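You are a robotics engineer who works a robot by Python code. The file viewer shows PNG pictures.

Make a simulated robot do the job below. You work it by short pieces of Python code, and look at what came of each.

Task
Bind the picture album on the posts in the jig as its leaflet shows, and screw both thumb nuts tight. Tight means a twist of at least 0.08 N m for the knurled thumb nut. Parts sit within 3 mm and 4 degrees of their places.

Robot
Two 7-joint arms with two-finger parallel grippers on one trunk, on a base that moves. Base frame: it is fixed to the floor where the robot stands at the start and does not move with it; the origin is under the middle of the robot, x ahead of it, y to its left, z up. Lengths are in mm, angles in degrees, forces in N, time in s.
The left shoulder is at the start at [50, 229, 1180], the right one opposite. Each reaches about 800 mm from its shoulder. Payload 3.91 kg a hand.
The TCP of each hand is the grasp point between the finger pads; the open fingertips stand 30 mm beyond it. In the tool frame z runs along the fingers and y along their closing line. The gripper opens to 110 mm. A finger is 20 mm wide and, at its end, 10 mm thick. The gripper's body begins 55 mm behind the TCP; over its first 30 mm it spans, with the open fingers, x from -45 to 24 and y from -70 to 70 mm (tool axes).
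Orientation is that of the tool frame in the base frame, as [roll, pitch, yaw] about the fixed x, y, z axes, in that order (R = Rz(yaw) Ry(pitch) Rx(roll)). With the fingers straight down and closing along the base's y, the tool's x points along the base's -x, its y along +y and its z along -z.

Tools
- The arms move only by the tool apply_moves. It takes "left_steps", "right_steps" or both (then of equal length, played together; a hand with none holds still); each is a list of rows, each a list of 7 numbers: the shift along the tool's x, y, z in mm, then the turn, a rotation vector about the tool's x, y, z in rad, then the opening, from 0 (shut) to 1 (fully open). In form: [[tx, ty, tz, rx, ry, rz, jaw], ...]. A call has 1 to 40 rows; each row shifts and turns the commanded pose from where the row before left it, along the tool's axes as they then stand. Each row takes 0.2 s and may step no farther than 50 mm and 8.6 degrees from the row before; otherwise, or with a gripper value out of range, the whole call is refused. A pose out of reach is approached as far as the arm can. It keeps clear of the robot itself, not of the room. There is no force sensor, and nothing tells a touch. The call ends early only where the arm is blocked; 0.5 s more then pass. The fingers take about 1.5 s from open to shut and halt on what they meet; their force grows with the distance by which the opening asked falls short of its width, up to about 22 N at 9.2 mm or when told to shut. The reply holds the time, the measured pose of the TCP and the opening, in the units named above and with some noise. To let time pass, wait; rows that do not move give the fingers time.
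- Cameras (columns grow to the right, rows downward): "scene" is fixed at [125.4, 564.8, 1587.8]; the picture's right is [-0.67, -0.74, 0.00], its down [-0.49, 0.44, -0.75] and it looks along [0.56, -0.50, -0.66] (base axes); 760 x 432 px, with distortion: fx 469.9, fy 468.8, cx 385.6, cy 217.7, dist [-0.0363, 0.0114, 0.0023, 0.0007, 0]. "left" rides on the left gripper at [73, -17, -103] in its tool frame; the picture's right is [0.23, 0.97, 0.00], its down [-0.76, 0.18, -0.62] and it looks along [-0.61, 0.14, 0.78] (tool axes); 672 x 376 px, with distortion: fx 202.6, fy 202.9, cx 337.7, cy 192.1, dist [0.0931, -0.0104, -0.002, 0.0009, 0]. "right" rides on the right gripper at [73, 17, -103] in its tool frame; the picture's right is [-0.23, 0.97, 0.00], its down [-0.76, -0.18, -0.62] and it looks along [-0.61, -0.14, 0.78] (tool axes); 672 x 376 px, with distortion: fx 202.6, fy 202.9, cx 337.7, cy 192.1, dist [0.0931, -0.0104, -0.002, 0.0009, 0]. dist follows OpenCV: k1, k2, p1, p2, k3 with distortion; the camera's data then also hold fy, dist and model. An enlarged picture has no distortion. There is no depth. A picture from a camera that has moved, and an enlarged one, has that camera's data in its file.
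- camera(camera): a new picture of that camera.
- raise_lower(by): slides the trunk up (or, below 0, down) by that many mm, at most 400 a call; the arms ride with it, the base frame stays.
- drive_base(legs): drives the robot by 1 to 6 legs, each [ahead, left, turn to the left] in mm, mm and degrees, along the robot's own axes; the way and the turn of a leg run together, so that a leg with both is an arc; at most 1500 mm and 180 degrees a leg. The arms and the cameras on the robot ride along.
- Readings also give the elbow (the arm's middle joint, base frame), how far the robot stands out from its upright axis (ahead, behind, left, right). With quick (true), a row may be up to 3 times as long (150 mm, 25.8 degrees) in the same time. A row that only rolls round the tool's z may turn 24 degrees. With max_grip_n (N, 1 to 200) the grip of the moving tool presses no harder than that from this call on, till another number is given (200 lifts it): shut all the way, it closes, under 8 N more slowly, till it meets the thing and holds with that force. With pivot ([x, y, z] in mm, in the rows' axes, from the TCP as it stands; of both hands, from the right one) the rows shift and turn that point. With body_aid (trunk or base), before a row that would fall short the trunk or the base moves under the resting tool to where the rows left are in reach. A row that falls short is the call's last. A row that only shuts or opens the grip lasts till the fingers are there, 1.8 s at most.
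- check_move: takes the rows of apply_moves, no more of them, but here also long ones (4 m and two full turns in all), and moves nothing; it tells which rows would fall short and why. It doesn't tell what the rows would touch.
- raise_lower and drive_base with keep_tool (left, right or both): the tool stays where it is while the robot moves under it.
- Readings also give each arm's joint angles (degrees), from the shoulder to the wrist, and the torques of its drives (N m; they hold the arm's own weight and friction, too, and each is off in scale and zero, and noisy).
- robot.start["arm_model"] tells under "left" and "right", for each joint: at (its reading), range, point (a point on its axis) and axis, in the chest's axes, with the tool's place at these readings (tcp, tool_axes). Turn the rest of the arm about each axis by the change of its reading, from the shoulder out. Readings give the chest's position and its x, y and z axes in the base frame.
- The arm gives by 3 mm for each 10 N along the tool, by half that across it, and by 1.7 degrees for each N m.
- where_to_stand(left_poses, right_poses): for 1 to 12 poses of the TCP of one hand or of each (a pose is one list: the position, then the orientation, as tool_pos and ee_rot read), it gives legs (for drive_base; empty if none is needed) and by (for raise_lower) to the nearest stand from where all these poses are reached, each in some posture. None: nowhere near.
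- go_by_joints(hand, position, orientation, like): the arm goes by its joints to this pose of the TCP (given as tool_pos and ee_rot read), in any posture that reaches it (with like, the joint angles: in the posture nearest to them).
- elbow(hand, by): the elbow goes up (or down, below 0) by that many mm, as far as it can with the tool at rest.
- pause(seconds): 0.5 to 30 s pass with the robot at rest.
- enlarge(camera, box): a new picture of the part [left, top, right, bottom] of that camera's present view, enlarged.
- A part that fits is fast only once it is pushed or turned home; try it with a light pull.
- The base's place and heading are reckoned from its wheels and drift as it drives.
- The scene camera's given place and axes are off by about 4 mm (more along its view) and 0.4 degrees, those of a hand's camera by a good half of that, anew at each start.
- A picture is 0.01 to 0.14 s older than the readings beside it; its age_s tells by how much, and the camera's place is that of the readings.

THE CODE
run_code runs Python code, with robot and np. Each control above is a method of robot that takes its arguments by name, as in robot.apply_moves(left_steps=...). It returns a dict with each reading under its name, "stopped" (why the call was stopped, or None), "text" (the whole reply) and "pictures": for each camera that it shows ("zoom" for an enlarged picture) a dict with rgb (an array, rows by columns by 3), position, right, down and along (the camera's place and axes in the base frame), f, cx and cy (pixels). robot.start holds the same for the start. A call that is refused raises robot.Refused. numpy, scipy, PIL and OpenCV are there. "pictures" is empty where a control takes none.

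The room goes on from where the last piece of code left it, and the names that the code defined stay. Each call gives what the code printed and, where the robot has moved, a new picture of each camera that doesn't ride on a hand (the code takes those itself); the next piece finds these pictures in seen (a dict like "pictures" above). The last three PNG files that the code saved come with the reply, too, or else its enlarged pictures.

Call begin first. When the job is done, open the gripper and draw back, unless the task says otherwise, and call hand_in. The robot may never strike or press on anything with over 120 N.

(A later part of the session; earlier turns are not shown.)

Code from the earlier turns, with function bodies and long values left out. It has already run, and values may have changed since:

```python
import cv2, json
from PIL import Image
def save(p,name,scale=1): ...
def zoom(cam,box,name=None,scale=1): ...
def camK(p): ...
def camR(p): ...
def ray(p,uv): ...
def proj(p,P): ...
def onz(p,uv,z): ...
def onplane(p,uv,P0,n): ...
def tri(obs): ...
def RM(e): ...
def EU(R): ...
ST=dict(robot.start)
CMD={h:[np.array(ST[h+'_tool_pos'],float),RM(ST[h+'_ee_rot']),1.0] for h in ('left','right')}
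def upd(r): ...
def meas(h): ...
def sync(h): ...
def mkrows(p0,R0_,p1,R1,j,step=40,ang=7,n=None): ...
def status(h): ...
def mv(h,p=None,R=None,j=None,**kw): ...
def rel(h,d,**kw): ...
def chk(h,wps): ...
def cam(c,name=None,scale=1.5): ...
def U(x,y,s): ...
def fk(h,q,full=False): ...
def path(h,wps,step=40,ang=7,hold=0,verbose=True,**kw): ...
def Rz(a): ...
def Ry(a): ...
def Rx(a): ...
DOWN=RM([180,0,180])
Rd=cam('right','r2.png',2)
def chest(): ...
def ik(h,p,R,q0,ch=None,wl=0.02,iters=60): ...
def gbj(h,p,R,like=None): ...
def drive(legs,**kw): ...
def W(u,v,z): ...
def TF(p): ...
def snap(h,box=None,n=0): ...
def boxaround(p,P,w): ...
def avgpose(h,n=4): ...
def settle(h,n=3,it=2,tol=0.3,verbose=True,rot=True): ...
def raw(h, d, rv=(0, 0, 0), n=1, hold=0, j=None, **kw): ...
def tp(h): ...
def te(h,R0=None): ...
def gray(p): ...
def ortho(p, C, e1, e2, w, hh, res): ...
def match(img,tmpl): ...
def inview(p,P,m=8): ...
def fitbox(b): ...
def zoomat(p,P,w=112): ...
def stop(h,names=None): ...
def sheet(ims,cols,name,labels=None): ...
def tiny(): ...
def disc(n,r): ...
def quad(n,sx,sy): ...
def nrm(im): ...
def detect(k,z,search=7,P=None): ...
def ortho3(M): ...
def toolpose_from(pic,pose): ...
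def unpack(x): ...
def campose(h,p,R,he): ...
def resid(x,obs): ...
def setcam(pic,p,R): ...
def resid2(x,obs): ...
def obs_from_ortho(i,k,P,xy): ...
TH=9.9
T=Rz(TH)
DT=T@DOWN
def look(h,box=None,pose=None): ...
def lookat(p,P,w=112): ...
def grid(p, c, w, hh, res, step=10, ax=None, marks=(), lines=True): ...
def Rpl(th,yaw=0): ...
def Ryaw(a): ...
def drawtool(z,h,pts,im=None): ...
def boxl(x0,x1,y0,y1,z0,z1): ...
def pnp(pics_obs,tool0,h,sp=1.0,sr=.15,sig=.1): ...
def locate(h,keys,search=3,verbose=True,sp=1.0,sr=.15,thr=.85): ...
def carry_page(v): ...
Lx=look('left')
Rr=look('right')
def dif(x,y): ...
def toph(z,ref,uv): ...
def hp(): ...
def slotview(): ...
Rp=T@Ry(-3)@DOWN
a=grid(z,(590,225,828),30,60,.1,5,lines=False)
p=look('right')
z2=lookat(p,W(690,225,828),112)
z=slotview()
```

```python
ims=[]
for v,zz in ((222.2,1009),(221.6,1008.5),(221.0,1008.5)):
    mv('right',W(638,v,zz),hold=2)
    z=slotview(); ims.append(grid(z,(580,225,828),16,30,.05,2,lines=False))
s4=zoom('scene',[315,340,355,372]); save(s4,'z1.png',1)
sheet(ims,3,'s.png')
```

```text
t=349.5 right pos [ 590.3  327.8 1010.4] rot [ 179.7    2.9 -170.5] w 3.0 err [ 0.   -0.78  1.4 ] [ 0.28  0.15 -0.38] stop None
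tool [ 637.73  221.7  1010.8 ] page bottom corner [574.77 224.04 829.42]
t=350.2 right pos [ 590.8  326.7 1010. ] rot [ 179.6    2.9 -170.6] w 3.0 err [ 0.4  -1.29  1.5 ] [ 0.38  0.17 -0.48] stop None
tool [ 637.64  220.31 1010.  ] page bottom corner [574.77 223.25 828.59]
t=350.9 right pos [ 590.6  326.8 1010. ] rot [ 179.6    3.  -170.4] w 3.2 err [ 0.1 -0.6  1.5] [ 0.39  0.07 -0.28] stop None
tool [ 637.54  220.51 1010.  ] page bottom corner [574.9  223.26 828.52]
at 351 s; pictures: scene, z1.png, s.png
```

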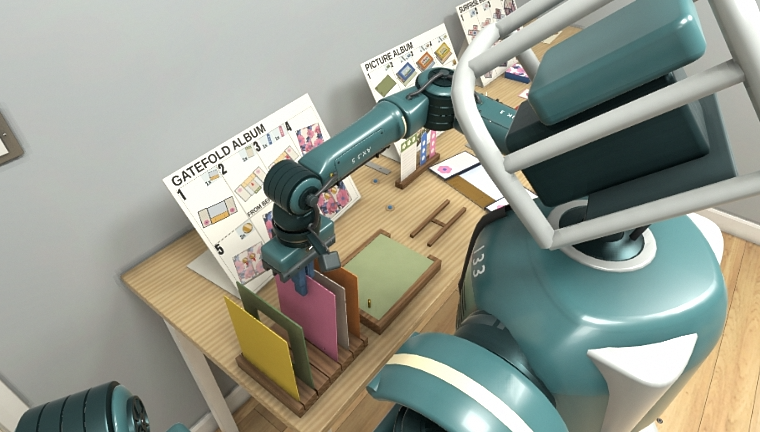

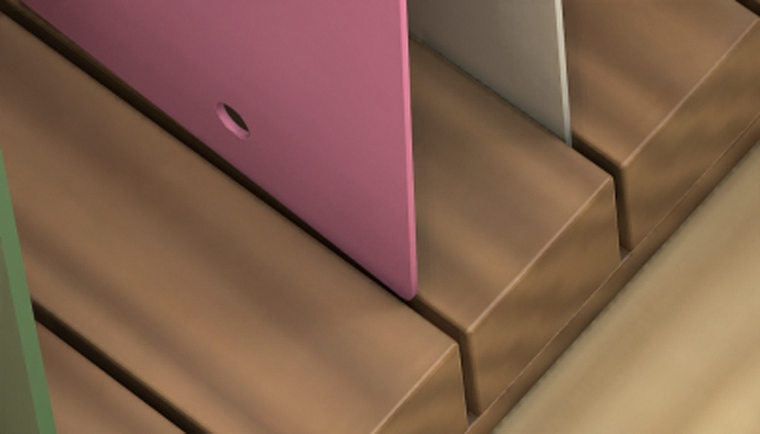

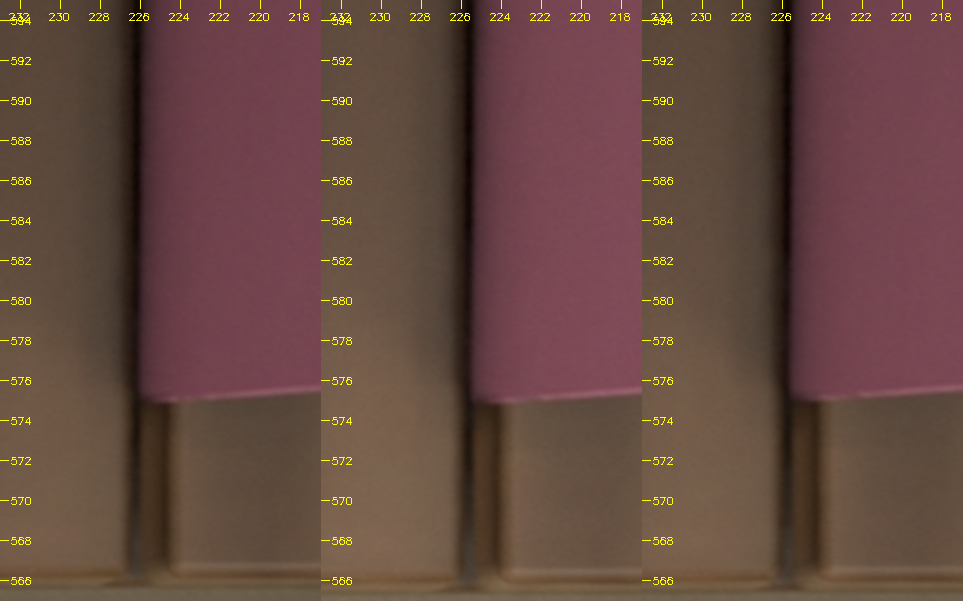

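```python
ims=[]
raw('right',(0,0,0),(0,0,.3))
for v,zz in ((222.6,1007.5),(223.2,1006),(223.8,1005)):
    mv('right',W(638,v,zz),hold=2)
    z=slotview(); ims.append(grid(z,(580,225,828),16,30,.05,2,lines=False)); print(ST['right_joint torques'])
s4=zoom('scene',[315,340,355,372]); save(s4,'z1.png',1)
sheet(ims,3,'s.png')
```

```text
t=352.1 right pos [ 591.   327.8 1009. ] rot [ 179.6    3.2 -170. ] w 3.3 err [ 0.77 -1.18  1.5 ] [ 0.43 -0.13  0.12] stop None
tool [ 638.68  221.23 1009.06] page bottom corner [576.71 223.45 827.33]
[8.36, 2.25, 4.35, -0.28, -0.24, 0.29, 0.01]
t=353.0 right pos [ 588.4  328.4 1007.7] rot [ 179.7    3.3 -170. ] w 3.3 err [-1.73 -1.17  1.7 ] [ 0.35 -0.24  0.12] stop None
tool [ 637.27  221.41 1008.12] page bottom corner [575.74 223.18 826.24]
[8.32, 2.26, 4.54, -0.54, -0.08, 0.24, 0.05]
t=354.5 right pos [ 590.7  328.1 1007.1] rot [ 179.9    3.2 -170. ] w 3.3 err [ 0.68 -2.06  2.1 ] [ 0.13 -0.18  0.11] stop None
tool [ 637.7   221.63 1006.58] page bottom corner [575.61 222.78 824.88]
[8.37, 3.24, 4.74, -0.37, -0.05, 0.38, -0.01]
at 355 s; pictures: scene, z1.png, s.png
```

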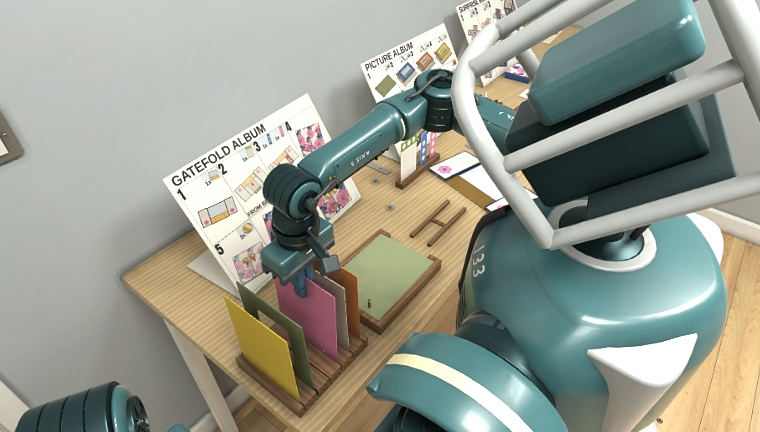

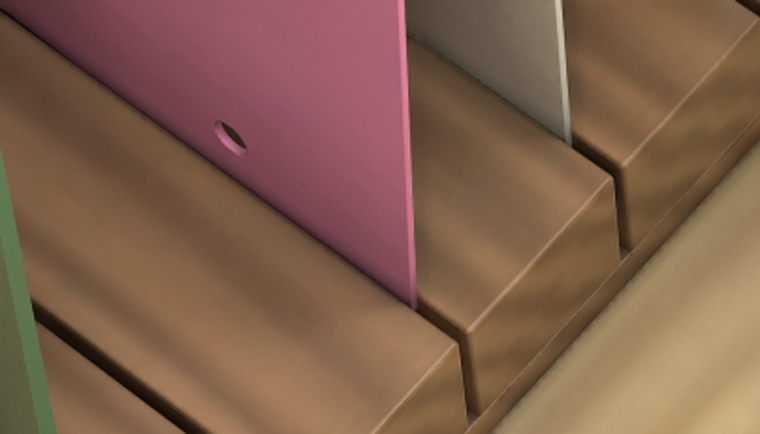

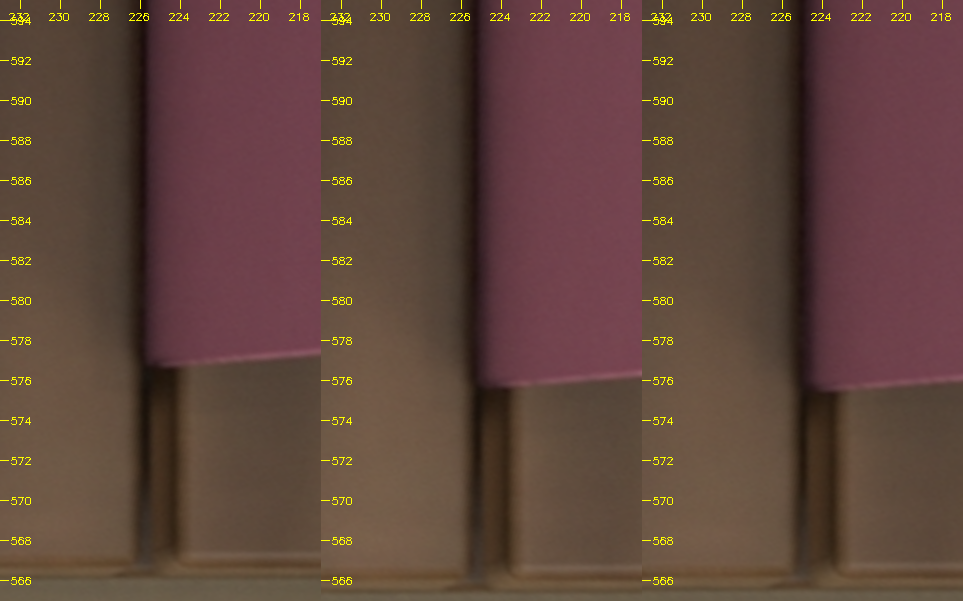

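```python
mv('right',W(647,224.6,1000),DT,step=1.5,ang=.5,hold=1)
if tp('right')[2]<1003.5:
    mv('right',W(647,224.8,984.5),step=3,hold=2)
    if tp('right')[2]<989:
        mv('right',None,None,14/110,hold=2)
        mv('right',W(647,224.8,1080),step=12)
        p=look('right'); Image.fromarray(grid(lookat(p,W(620,235,1001),330),(630,235,1001),200,140,.3,20,lines=False)).save('s.png')
```

```text
t=356.3 right pos [ 598.3  330.  1000.8] rot [ 179.9    0.  -169.9] w 3.3 err [-0.45 -2.49  0.8 ] [0.1  0.02 0.2 ] stop None
t=357.9 right pos [597.9 329.3 985.2] rot [ 179.8    0.1 -170. ] w 3.3 err [-0.82 -3.39  0.7 ] [ 0.21 -0.06  0.1 ] stop None
t=359.5 right pos [599.4 330.6 985.2] rot [ 179.8    0.1 -170. ] w 13.9 err [ 0.68 -2.09  0.7 ] [ 0.21 -0.06  0.1 ] stop None
t=361.6 right pos [ 598.2  330.3 1080.4] rot [ 179.8    0.  -169.9] w 13.9 err [-0.52 -2.39  0.4 ] [0.2  0.03 0.2 ] stop None
at 362 s; pictures: scene, s.png
```

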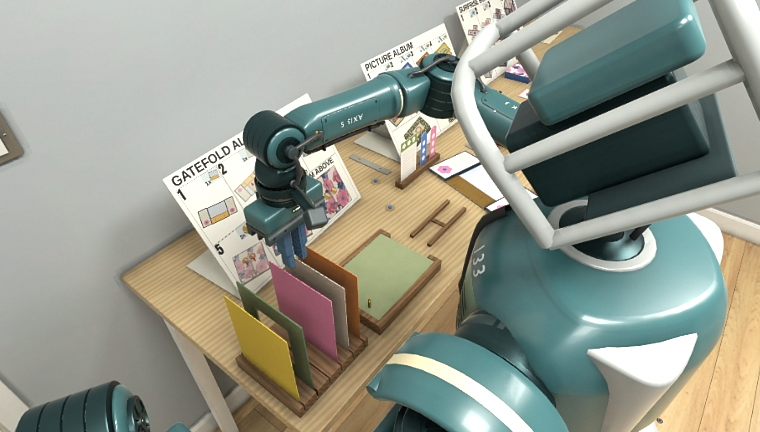

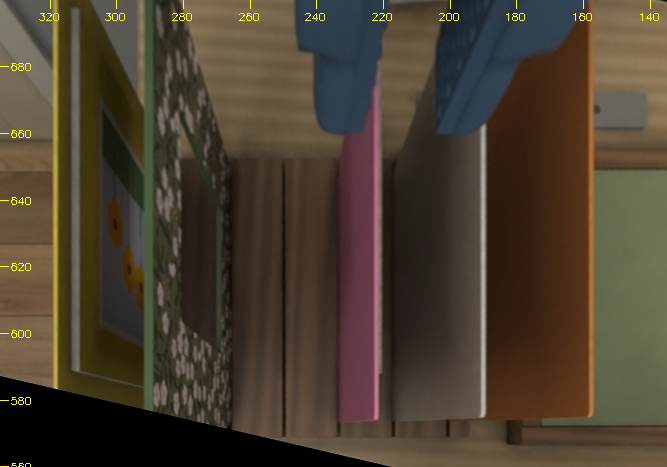

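```python
for nm,p,uvs in (('Rd',Rd,[(578,167),(485,250),(383,228),(160,349),(1140,425),(135,345)]),('Lx',Lx,[(1135,297),(1250,88),(1255,320),(695,330),(1140,572)]),('Rr',Rr,[(360,420),(5,220),(290,380)])):
    for uv in uvs: print(nm,uv,TF(onz(p,U(*uv,2),0)))
path('right',[(W(600,0,1100),Ryaw(-30),1.0),(W(560,-120,1100),Ryaw(-30))])
path('left',[(W(540,400,1100),DT)])
print(ST['right_joint angles'],ST['left_joint angles'],ST['stands out'])
```

```text
Rd (578, 167) [-1083.04  -174.45     0.  ]
Rd (485, 250) [-1024.14  -628.26     0.  ]
Rd (383, 228) [-1416.66  -890.45     0.  ]
Rd (160, 349) [-1512.7  -1763.88     0.  ]
Rd (1140, 425) [569.05 278.79   0.  ]
Rd (135, 345) [-1603.29 -1842.01     0.  ]
Lx (1135, 297) [ 231.74 1555.42    0.  ]
Lx (1250, 88) [-300.2  1562.01    0.  ]
Lx (1255, 320) [ 228.93 1939.22    0.  ]
Lx (695, 330) [576.22 284.96   0.  ]
Lx (1140, 572) [1111.25 2032.81    0.  ]
Rr (360, 420) [  576.87 -1800.23     0.  ]
Rr (5, 220) [ -185.25 -1830.38     0.  ]
Rr (290, 380) [  368.21 -1807.61     0.  ]
t=364.1 right pos [ 573.2  -20.5 1099.7] rot [-179.9   -0.1  160.1] w 109.9 err [ 0.91  1.43 -0.3 ] [-0.06  0.13  0.2 ] stop None
t=365.5 left pos [ 463.5  486.1 1100.9] rot [ 179.7    0.1 -170. ] w 109.9 err [ 0.31 -0.79  0.9 ] [ 0.31 -0.05  0.1 ] stop None
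[110.7, 69.0, -89.7, 127.1, -71.9, 101.2, -90.5] [87.2, 65.9, -61.2, 132.6, 107.4, -110.0, 69.9] [383.0, 295.0, 571.0, 572.0]
at 365 s; pictures: scene
```

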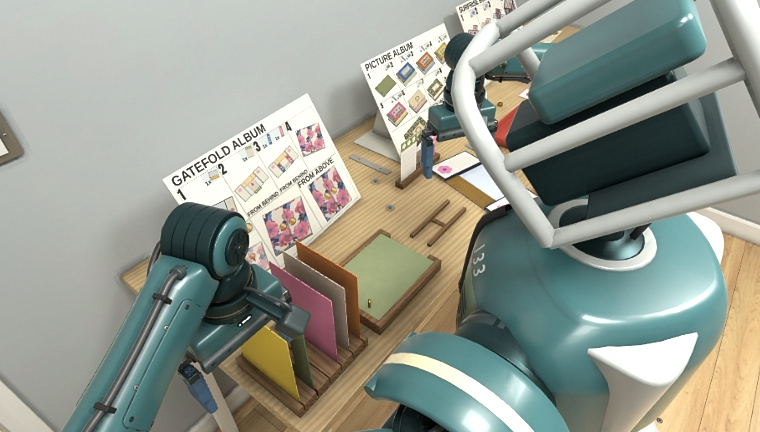

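```python
def rob():
    x,y,hd=ST['robot x, y, heading']; return TF([x,y,0])[:2],hd-TH
r=drive([[-300,0,0],[0,-900,0],[0,0,90]]); print(rob())
def trunk(by,**kw):
    r=upd(robot.raise_lower(by=by,**kw))
    for h in CMD: sync(h)
    print(r['stopped'],TF(r['chest position']),r['chest axes'],r['trunk travel left (down, up)'],r['stands out'])
trunk(-400)
z=zoom('scene',[480,150,760,432],'z1.png',1.5)
```

```text
None [37.6, -733.0, 101.3] [40.7, -736.0, 1181.6] 101.1807084556681 []
(array([ -88.98, -728.55]), 91.39999999999999)
None [ -86.95 -730.83  782.4 ] [[-0.1932, 0.9812, 0.0001], [-0.9812, -0.1932, 0.0], [0.0, -0.0001, 1.0]] [0.0, 503.0] [383.0, 295.0, 571.0, 573.0]
at 384 s; pictures: scene, z1.png
```

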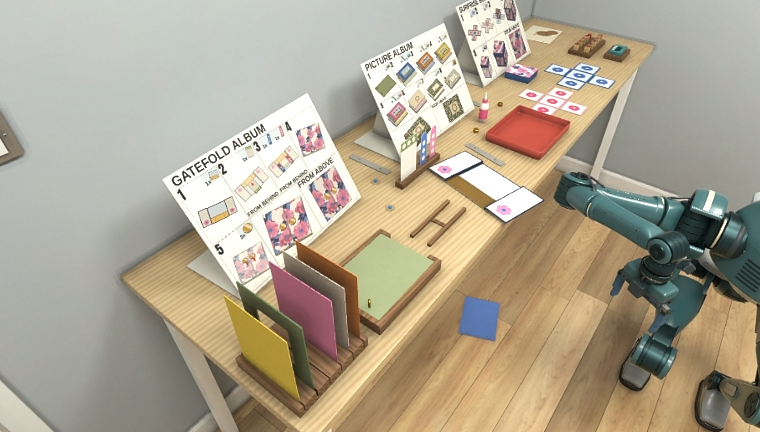

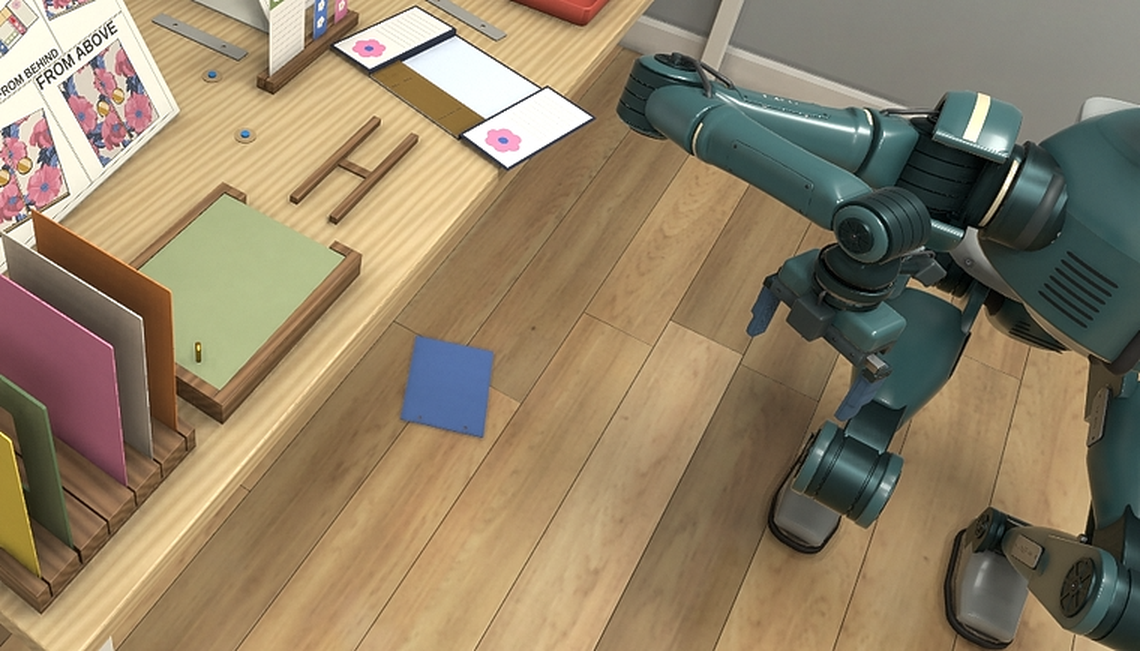

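```python
def RF():
    c,C=chest(); hd=np.degrees(np.arctan2(C[1,0],C[0,0])); return np.array([c[0],c[1],0.]),Rz(hd)
def RB(x,y,z): o,R=RF(); return o+R@np.array([x,y,z],float)
def RBi(p): o,R=RF(); return R.T@(np.array(p)-o)
def RR(M): return RF()[1]@M
print(RBi(meas('right')[0]),RBi(meas('left')[0]),RBi(ST['right_elbow']))
for yaw in (-30,-90):
  print(chk('right',[(RB(300,-400,600),RR(Rz(-60)@DOWN)),(RB(150,-400,300),RR(Rz(yaw)@DOWN)),(RB(80,-350,100),RR(Rz(yaw)@DOWN)),(RB(80,-350,28),RR(Rz(yaw)@DOWN))]))
for yaw in (30,90):
  print(chk('left',[(RB(300,400,600),RR(Rz(60)@DOWN)),(RB(150,400,300),RR(Rz(yaw)@DOWN)),(RB(80,350,100),RR(Rz(yaw)@DOWN)),(RB(80,350,28),RR(Rz(yaw)@DOWN))]))
```

```text
[ 334.37 -267.74  700.  ] [309.92 249.93 701.  ] [ 173.17 -511.39  828.  ]
right hand would fall short: row 3, 4 (row 3: the arm would meet the robot's body; short by 86.0 mm and 0.0 degrees; no clear posture reaches the last pose from here; with body_aid the robot looks for a place from which the rows are in reach)
right hand would fall short: row 3, 4 (row 3: the arm would meet the robot's body; short by 91.0 mm and 0.0 degrees; no clear posture reaches the last pose from here; with body_aid the robot looks for a place from which the rows are in reach)
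left hand would fall short: row 3, 4 (row 3: the arm would meet the robot's body; short by 88.0 mm and 0.0 degrees; no clear posture reaches the last pose from here; with body_aid the robot looks for a place from which the rows are in reach)
left hand would fall short: row 3, 4 (row 3: the arm would meet the robot's body; short by 90.0 mm and 0.0 degrees; no clear posture reaches the last pose from here; with body_aid the robot looks for a place from which the rows are in reach)
at 384 s; pictures: scene
```

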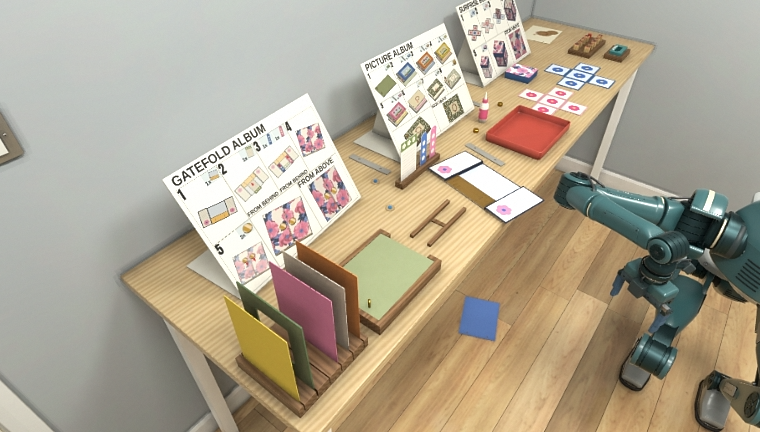

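```python
import re
def reach(h,tip,Rr_,via=None):
    s=-1 if h=='right' else 1
    R=RR(Rr_); p=RB(*tip)-30*R[:,2]
    t=chk(h,[(RB(300,s*400,600),RR(Rz(s*60)@DOWN)),(RB(tip[0]*.7+30,s*max(abs(tip[1]),400) if via is None else via,330),R),(p,R)])
    if t.startswith('every'): return 'ok'
    m=re.search(r'short by ([\d.]+)',t); return ('B' if 'body' in t.split(';')[0] else 'J' if 'joint' in t.split(';')[0] else 'R')+str(int(float(m.group(1))))+('*' if 'another posture' in t else '')
for yaw in (-90,-10):
  print('yaw',yaw)
  for y in (-330,-360,-390,-420,-450):
    print(y,[reach('right',(x,y,-2),Rz(yaw)@DOWN) for x in (-150,-75,0,75,150,225,300)])
```

```text
yaw -90
-330 ['J300', 'J53', 'J21', 'J295', 'B106', 'ok', 'R12']
-360 ['J300', 'J53', 'J21', 'J289', 'ok', 'ok', 'R17']
-390 ['J300', 'J53', 'J21', 'J282*', 'ok', 'ok', 'R25']
-420 ['J71', 'J40*', 'J8*', 'J270*', 'ok', 'J11', 'R33']
-450 ['J55', 'J23', 'J293*', 'J250*', 'ok', 'R17', 'R44']
yaw -10
-330 ['J300', 'J53', 'J21', 'J295', 'B67', 'ok', 'J13']
-360 ['J300', 'J53*', 'J21', 'J289*', 'ok', 'ok', 'J22']
-390 ['J300', 'J53*', 'J21*', 'J282*', 'ok', 'J8*', 'J35']
-420 ['J71', 'J40*', 'J8*', 'J270*', 'ok', 'J23', 'J51']
-450 ['J55', 'J23', 'J293*', 'ok', 'ok', 'J16', 'J72']
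at 384 s; pictures: scene
```

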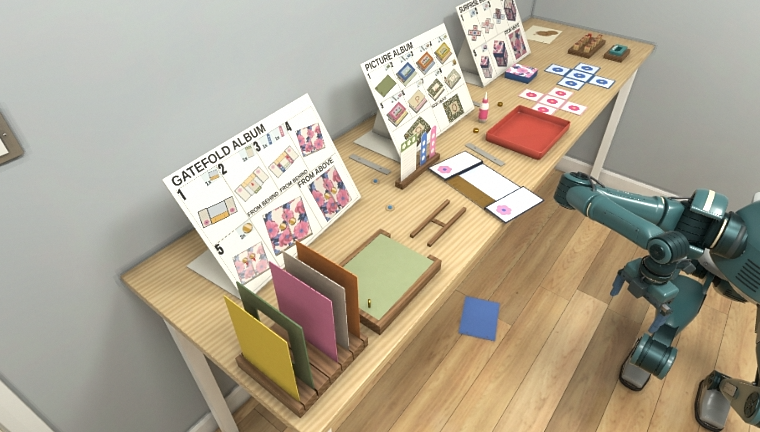

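```python
ok=path('right',[(RB(300,-380,600),RR(Rz(-60)@DOWN)),(RB(200,-400,330),RR(Rz(-90)@DOWN))])
print(ST['right_joint angles'],RBi(ST['right_elbow']),ST['stands out'])
if ok: path('right',[(RB(150,-410,130),RR(Rz(-90)@DOWN))])
print(ST['right_joint angles'],RBi(ST['right_elbow']),ST['stands out'],ST['chest position']); print([x for x in ST['text'].split('\n') if 'allow' in x])
```

```text
t=387.7 right pos [ 396.3 -462.2  327.2] rot [-179.5   -0.2 -168.8] w 109.9 err [ 2.47 -0.81 -2.8 ] [-0.53  0.1   0.06] stop None
[66.4, 87.3, -127.2, 118.5, -130.8, 40.8, -39.3] [  71.84 -539.95  753.5 ] [354.0, 295.0, 571.0, 600.0]
t=389.4 right pos [ 415.4 -509.1  129.9] rot [-179.8    0.1 -168.8] w 109.9 err [ 1.1  -1.48 -0.1 ] [-0.18 -0.14  0.06] stop None
[26.1, 57.2, -111.5, 76.1, -152.7, 17.4, -14.7] [ 122.23 -477.1   611.9 ] [354.0, 295.0, 571.0, 544.0] [39.6, -734.6, 778.5]
["right joints allow a turn about the tool's z of: [280.0, -170.0]"]
at 389 s; pictures: scene
```

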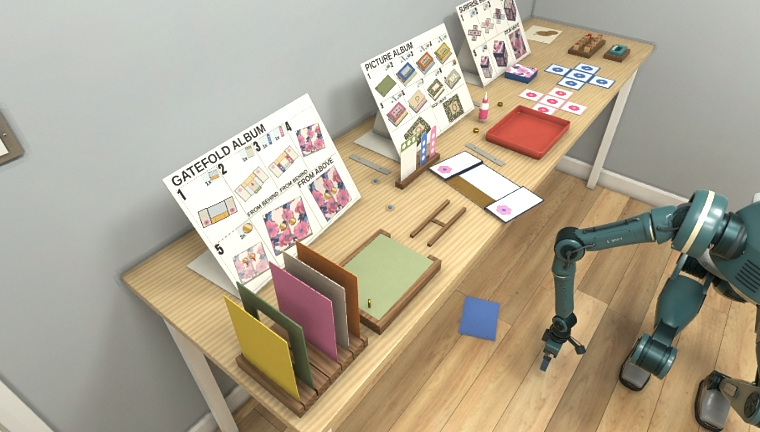

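```python
mv('right',RB(140,-420,70),None)
print(ST['right_joint angles'],RBi(ST['right_elbow']))
r=upd(robot.elbow(hand='right',by=-60)); print(r['stopped'],ST['right_joint angles'],RBi(ST['right_elbow']),ST['stands out'])
print(chk('left',[(RB(420,100,640),RR(Rz(-60)@Ry(-30)@DOWN))]))
Lx=look('left'); save(Lx,'l.png',1.5)
```

```text
t=390.2 right pos [ 427.2 -517.4   72.1] rot [-179.8    0.  -168.8] w 109.9 err [ 2.56 -1.3   2.1 ] [-0.2  -0.04  0.06] stop None
[20.0, 45.7, -111.6, 54.5, -143.2, 7.1, -21.7] [ 123.14 -441.41  561.5 ]
None [-18.9, 23.6, -1.6, 54.6, -144.5, 39.4, -109.4] [ -24.51 -350.16  504.8 ] [354.0, 295.0, 571.0, 468.0]
every row is in reach
at 393 s; pictures: scene, l.png
```

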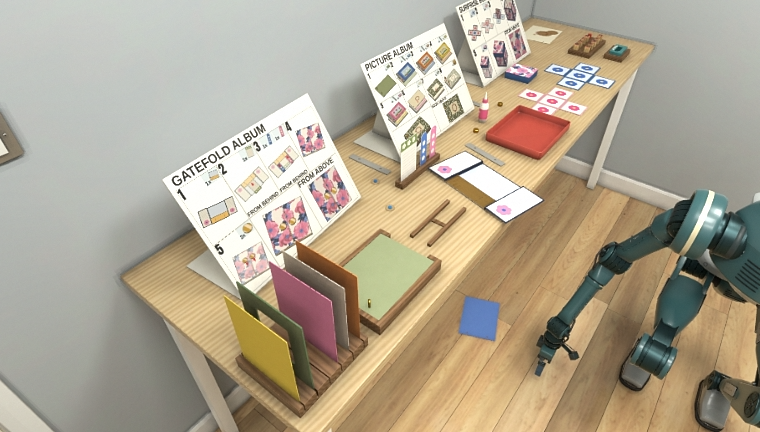

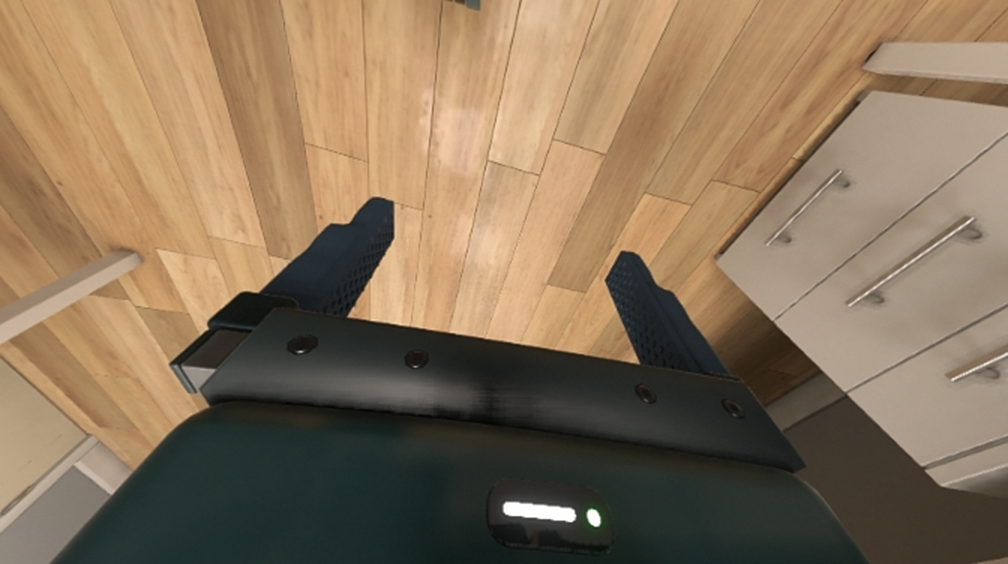

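```python
Rl=RR(Rz(-95)@Ry(-25)@DOWN)
print(chk('left',[(RB(430,50,640),Rl)]))
mv('left',RB(430,50,640),Rl); print(ST['left_joint angles'],ST['stands out'])
Lx=look('left'); save(Lx,'l.png',2)
```

```text
every row is in reach
t=396.4 left pos [ -91.9 -323.8  638.9] rot [ 179.6   25.1 -174.2] w 109.9 err [ 0.63 -1.44 -1.1 ] [ 0.37 -0.06 -0.17] stop None
[74.7, 33.9, -64.7, 106.2, 92.9, -86.5, -25.7] [501.0, 295.0, 455.0, 468.0]
at 396 s; pictures: scene, l.png
```

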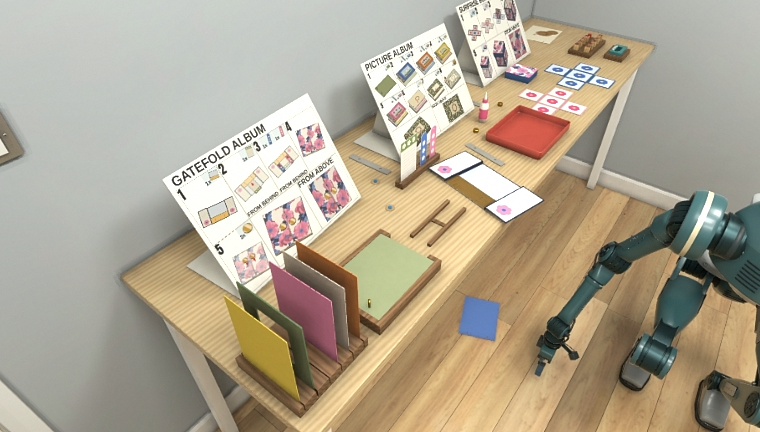

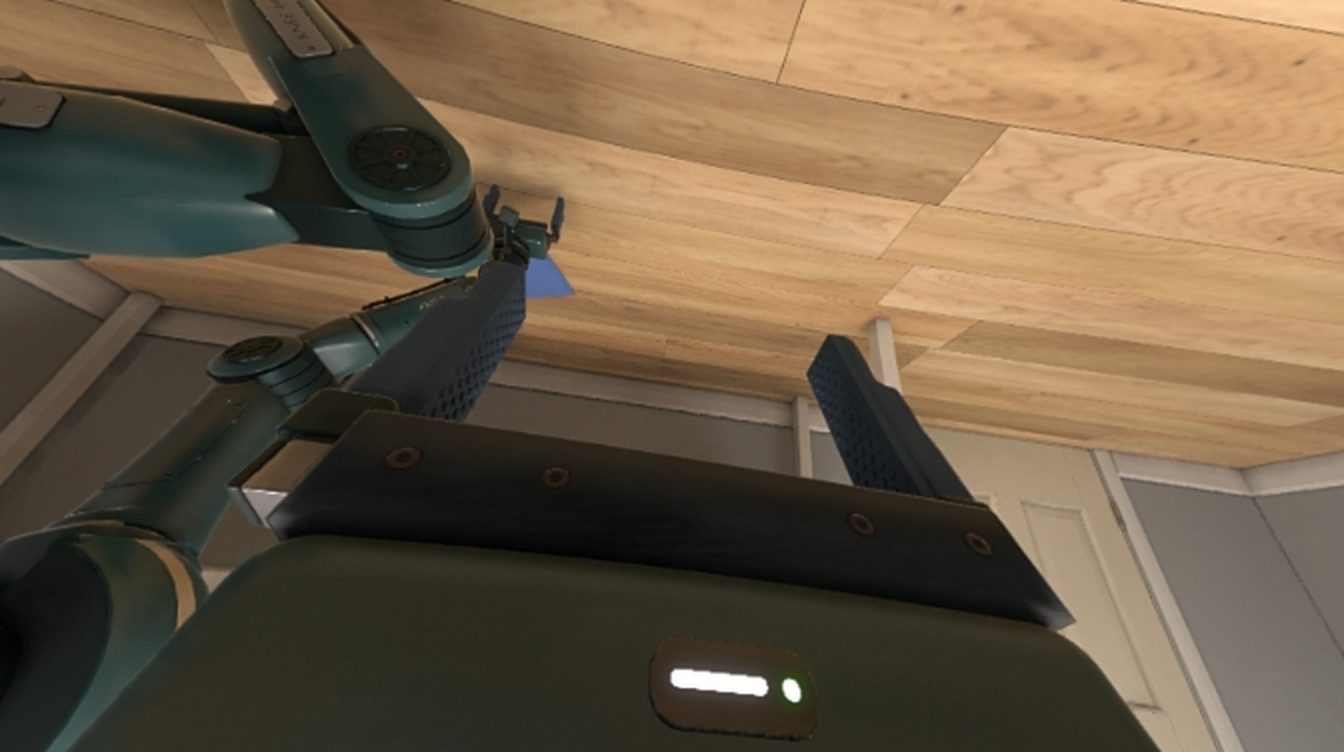

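```python
def bluepage(p,zz=3.5):
    im=p['rgb'].astype(float); m=((im[...,2]>im[...,0]*1.55)&(im[...,2]>im[...,1]*1.33)).astype(np.uint8)
    n,l,st,_=cv2.connectedComponentsWithStats(m); k=1+np.argmax(st[1:,4]); c=max(cv2.findContours((l==k).astype(np.uint8),cv2.RETR_EXTERNAL,cv2.CHAIN_APPROX_NONE)[0],key=len)[:,0]
    P=np.array([TF(onz(p,uv,zz))[:2] for uv in c[::2]],np.float32); rc=cv2.minAreaRect(P); return np.array(rc[0]),rc[1],rc[2],cv2.boxPoints(rc)
r=drive([[0,-120,0]]); print(rob())
Rr=look('right'); save(Rr,'r.png',1.5); print(TF(Rr['position']))
Image.fromarray(grid(Rr,(600,-630,3.5),320,320,.5,20,lines=False)).save('s.png')
```

```text
None [160.8, -713.2, 101.1] [161.2, -711.8, 778.0] 101.04587778085173 []
(array([  35.79, -730.23]), 91.19999999999999)
[ 383.58 -562.43  173.09]
at 398 s; pictures: scene, r.png, s.png
```

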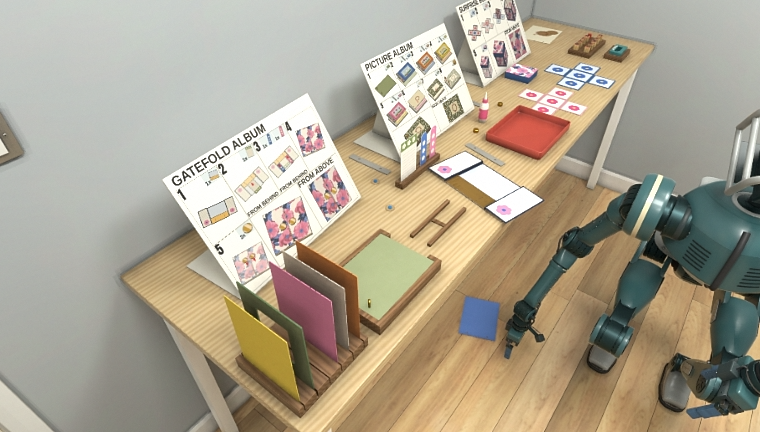

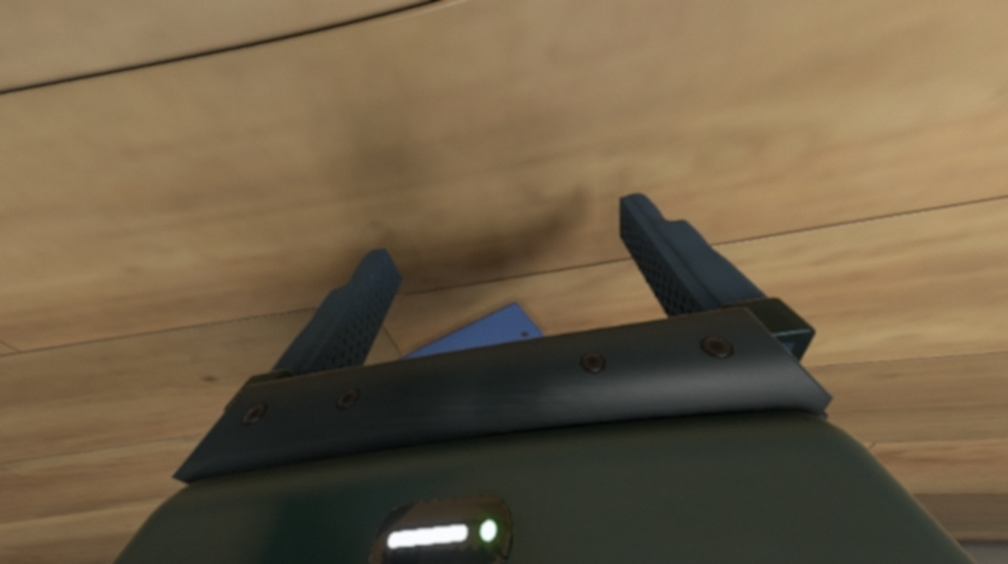

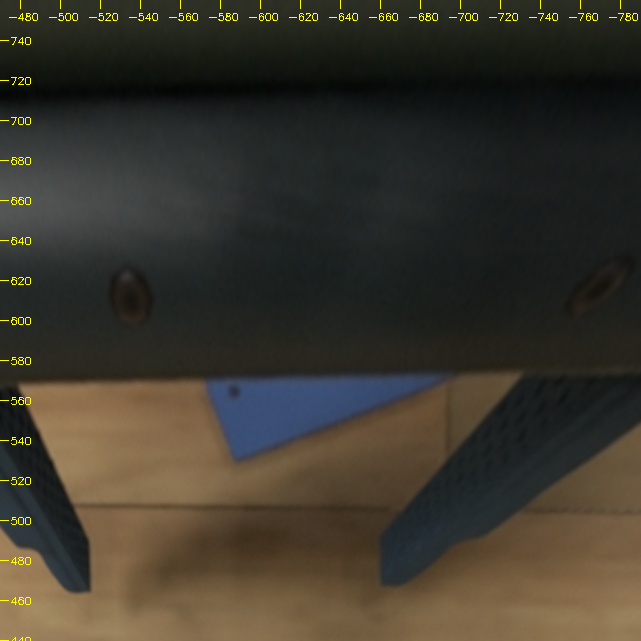

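```python
r=drive([[-60,-122,0]]); print(rob(),ST['stands out'])
mv('right',RB(135,-445,70),RR(Rz(-90)@DOWN),0.0,hold=4); print(ST['right_joint angles'],RBi(ST['right_elbow']))
Rr=look('right'); print(TF(Rr['tool'][0]))
Image.fromarray(grid(Rr,(600,-650,3.5),320,320,.5,20,lines=False,marks=[TF(Rr['tool'][0])])).save('s.png')
```

```text
None [295.6, -744.3, 100.8] [295.1, -746.2, 777.7] 100.79528664983945 []
(array([ 163.23, -784.04]), 90.89999999999999) [501.0, 295.0, 455.0, 468.0]
t=402.0 right pos [ 707.2 -531.4   69.5] rot [-179.9    0.1 -169.1] w 0.2 err [ 0.26 -1.16 -0.5 ] [-0.08 -0.12  0.1 ] stop None
[-18.3, 25.6, -1.8, 51.6, -139.6, 38.1, -113.6] [ -13.8  -365.68  502.6 ]
[ 605.19 -645.12   69.33]
at 402 s; pictures: scene, s.png
```

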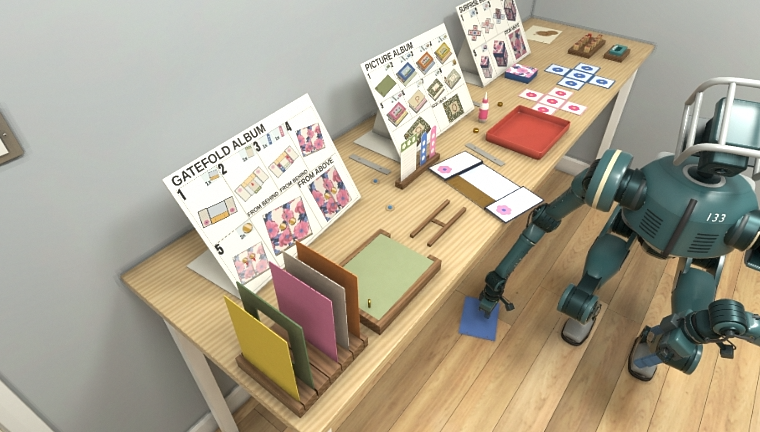

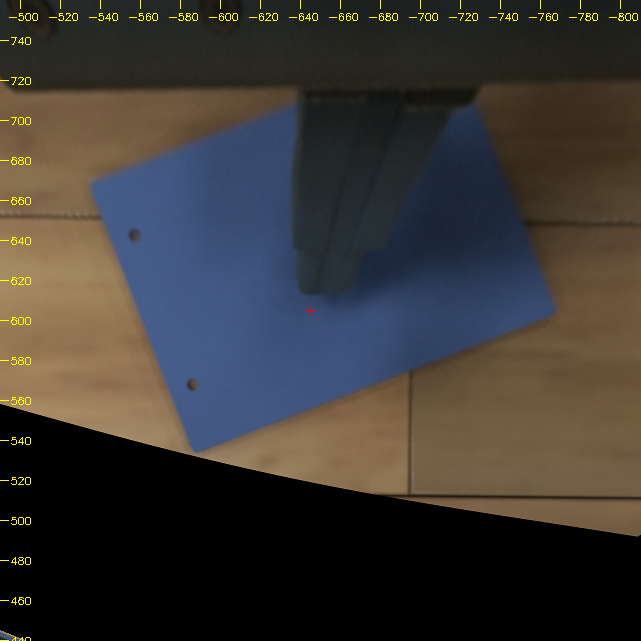

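```python
mv('right',RB(130,-450,40),None,40/110,step=10,hold=3)
for zz in (35,33,31.5):
    mv('right',RB(130,-450,zz),hold=1); print(ST['right_joint torques'])
mv('right',RB(130,-400,31.5),step=8,hold=1)
Rr=look('right'); print(TF(Rr['tool'][0]))
Image.fromarray(grid(Rr,(570,-650,3.5),320,320,.5,20,lines=False,marks=[TF(Rr['tool'][0])])).save('s.png')
```

```text
t=403.5 right pos [ 710.  -535.    39.2] rot [-179.9    0.  -169.1] w 40.2 err [-3.11 -0.64 -0.8 ] [-0.1  -0.02  0.1 ] stop None
t=404.1 right pos [ 711.5 -534.9   36.1] rot [-179.9    0.  -169.2] w 40.2 err [-1.61 -0.54  1.1 ] [-0.1  -0.02  0.  ] stop None
[-0.16, 7.5, 0.7, 1.79, -0.17, -0.06, 0.06]
t=404.7 right pos [ 711.7 -535.3   33.7] rot [-179.9    0.  -169.1] w 39.9 err [-1.41 -0.94  0.7 ] [-0.1  -0.02  0.1 ] stop None
[0.79, 7.02, 0.58, 1.37, -0.07, -0.48, 0.06]
t=405.2 right pos [ 711.7 -535.3   33.6] rot [-179.9    0.  -169.1] w 39.9 err [-1.31 -0.94  2.1 ] [-0.1  -0.02  0.1 ] stop None
[0.16, 6.47, 0.19, 1.61, -0.07, -0.41, 0.07]
t=407.0 right pos [ 663.  -545.1   33. ] rot [-179.8    0.1 -169.2] w 39.9 err [-0.69 -1.28  1.5 ] [-0.18 -0.14  0.  ] stop None
[ 559.42 -650.77   33.06]
at 407 s; pictures: scene, s.png
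```

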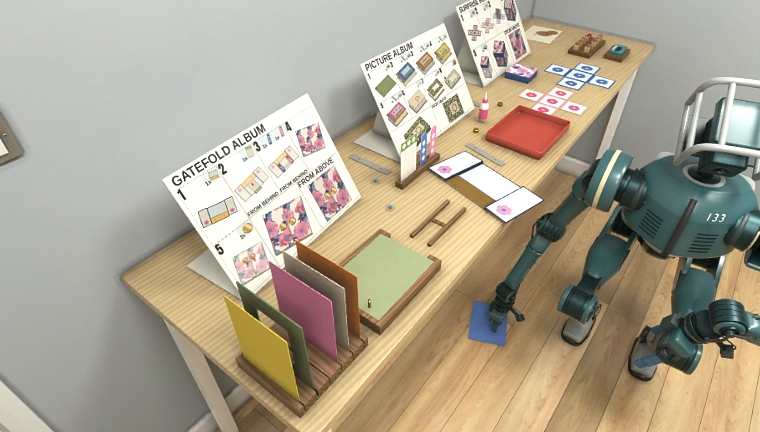

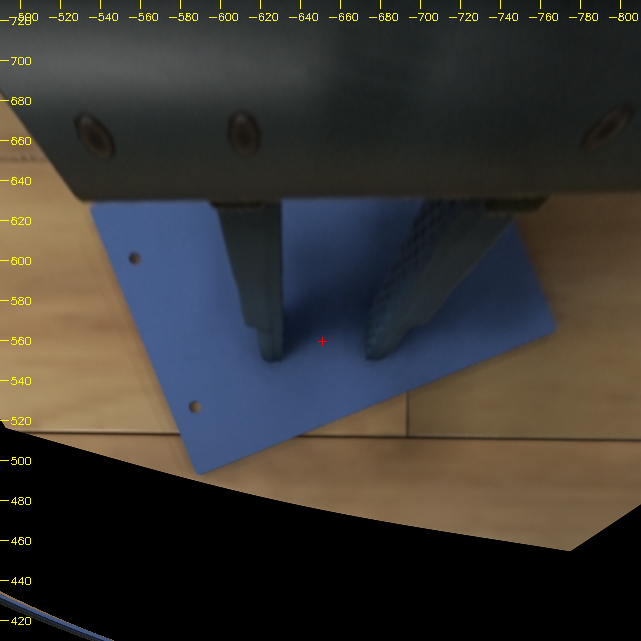

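```python
def fdrive(legs,h='right'):
    # drive while keeping the bookkeeping of the pressing hand in the robot frame
    o,R=RF(); pr={k:(R.T@(CMD[k][0]-o),R.T@CMD[k][1]) for k in CMD}
    r=upd(robot.drive_base(legs=legs)); o,R=RF()
    for k in CMD: CMD[k][0]=o+R@pr[k][0]; CMD[k][1]=R@pr[k][1]
    print(r['stopped'],rob(),r['chest position'][2]); status(h)
def floorview(name='s.png',w=340,res=.5,du=0,dv=0):
    p=look('right'); t=TF(p['tool'][0]); print('tool',t)
    Image.fromarray(grid(p,(t[0]+du,t[1]+dv,3.5),w,w,res,20,lines=False,marks=[t])).save(name); return p
mv('right',RB(130,-400,31))
fdrive([[0,200,0]])
p=floorview()
```

```text
t=407.3 right pos [ 663.  -545.1   33. ] rot [-179.8    0.  -169.2] w 39.9 err [-0.99 -1.38  2.  ] [-0.2  -0.04  0.  ] stop None
None (array([ -35.56, -789.44]), 90.8) 777.1
t=409.8 right pos [ 470.1 -583.8   32.3] rot [-179.8    0.  -169.3] w 39.9 err [-2.55 -3.08  1.3 ] [-0.2  -0.04  0.09] stop None
tool [ 363.03 -655.68   32.35]
at 410 s; pictures: scene, s.png
```

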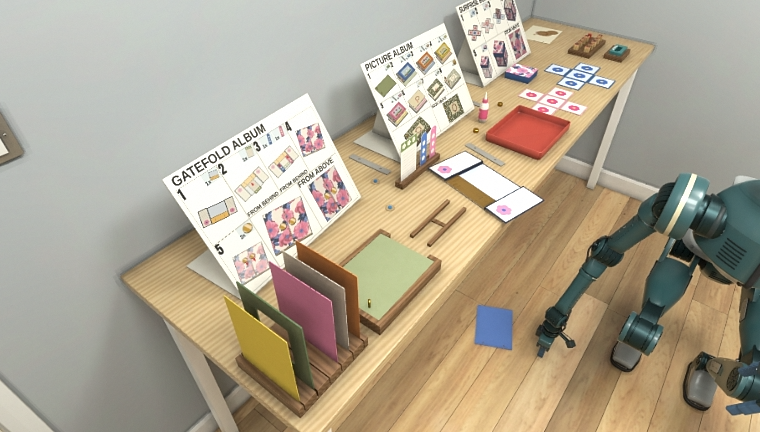

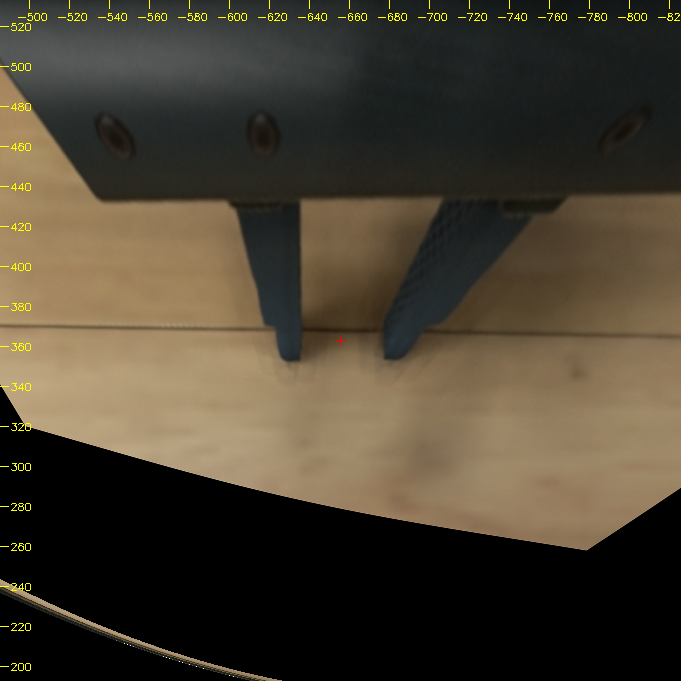

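```python
mv('right',RB(130,-440,60),step=15)
fdrive([[0,-175,0]])
p=floorview(du=20)
```

```text
t=411.1 right pos [ 510.9 -576.2   59.5] rot [-179.7    0.  -169.3] w 39.9 err [-1.07 -2.84 -0.5 ] [-0.29 -0.06  0.09] stop None
None (array([ 144.82, -786.  ]), 90.89999999999999) 777.6
t=413.1 right pos [ 686.3 -542.5   59.5] rot [-179.9    0.  -169.2] w 39.9 err [-2.76 -2.73 -0.5 ] [-0.1  -0.02  0.08] stop None
tool [ 582.91 -652.63   59.58]
at 413 s; pictures: scene, s.png
```

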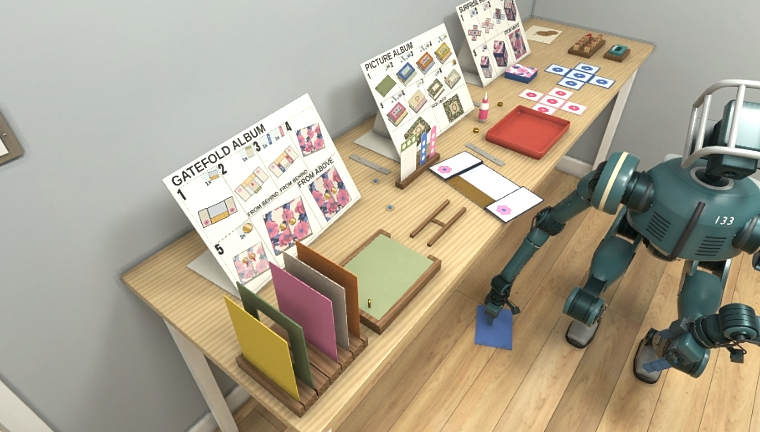

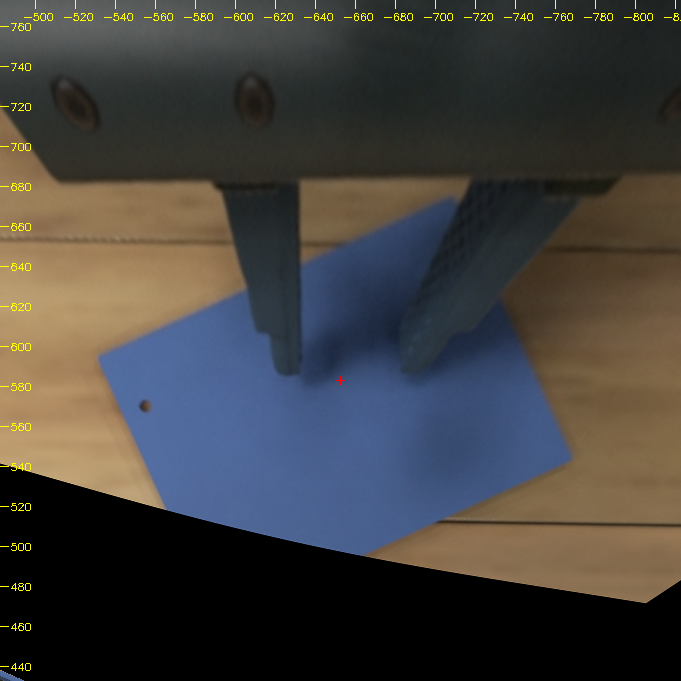

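```python
mv('right',RB(135,-440,36),step=10)
mv('right',RB(135,-440,28.5),step=2.5,hold=1); print(ST['right_joint torques'])
mv('right',RB(135,-380,28.5),step=6,hold=1); print(ST['right_joint torques'])
p=floorview(du=0)
```

```text
t=414.5 right pos [ 686.4 -536.6   32.7] rot [-179.9   -0.1 -169.2] w 39.9 err [-1.43 -1.74 -3.3 ] [-0.12  0.08  0.08] stop None
t=415.6 right pos [ 686.2 -537.3   33.7] rot [-179.8   -0.3 -169.1] w 39.9 err [ 0.22 -2.36  5.2 ] [-0.25  0.26  0.18] stop None
[0.69, 5.98, 0.48, 0.17, -0.69, -1.75, 0.09]
t=418.1 right pos [ 631.4 -543.7   33.3] rot [ 179.9    0.9 -169.1] w 39.9 err [5.76 2.82 4.8 ] [ 0.27 -0.87  0.18] stop None
[-2.04, -3.04, -2.03, 1.33, 1.47, 0.24, 0.11]
tool [ 528.96 -644.77   32.68]
at 418 s; pictures: scene, s.png
```

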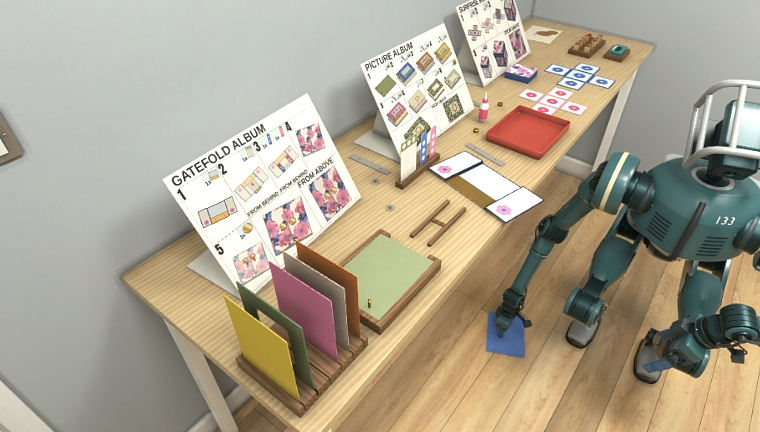

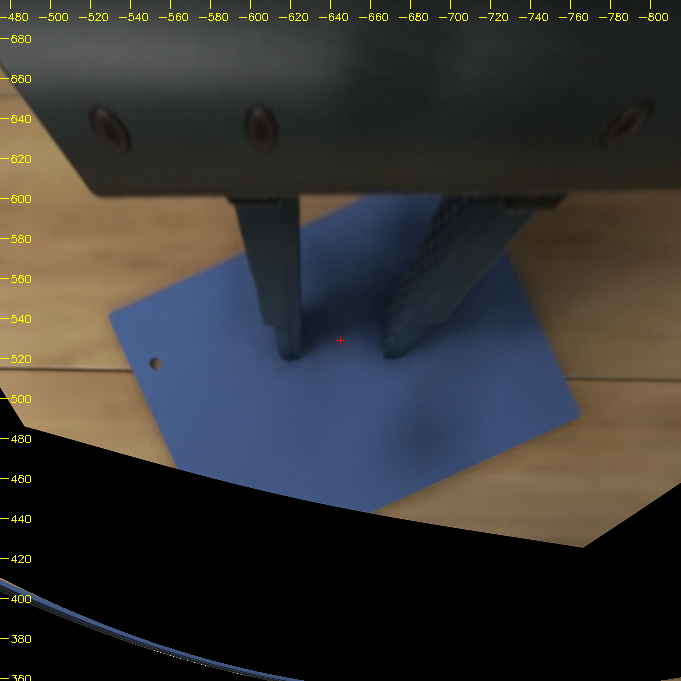

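```python
mv('right',RB(135,-395,29.5),step=6,hold=1)
fdrive([[0,170,0]])
p=floorview(du=0)
```

```text
t=419.0 right pos [ 636.5 -544.4   33.3] rot [ 179.9   -0.4 -169.1] w 39.9 err [-4.16 -0.8   3.8 ] [0.02 0.41 0.18] stop None
None (array([ -24.86, -783.39]), 90.3) 777.6
t=421.2 right pos [ 482.9 -576.1   33.4] rot [ 179.9    0.7 -169.7] w 39.9 err [6.26 0.49 3.9 ] [ 0.22 -0.67  0.05] stop None
tool [ 376.38 -650.63   33.05]
at 421 s; pictures: scene, s.png
```

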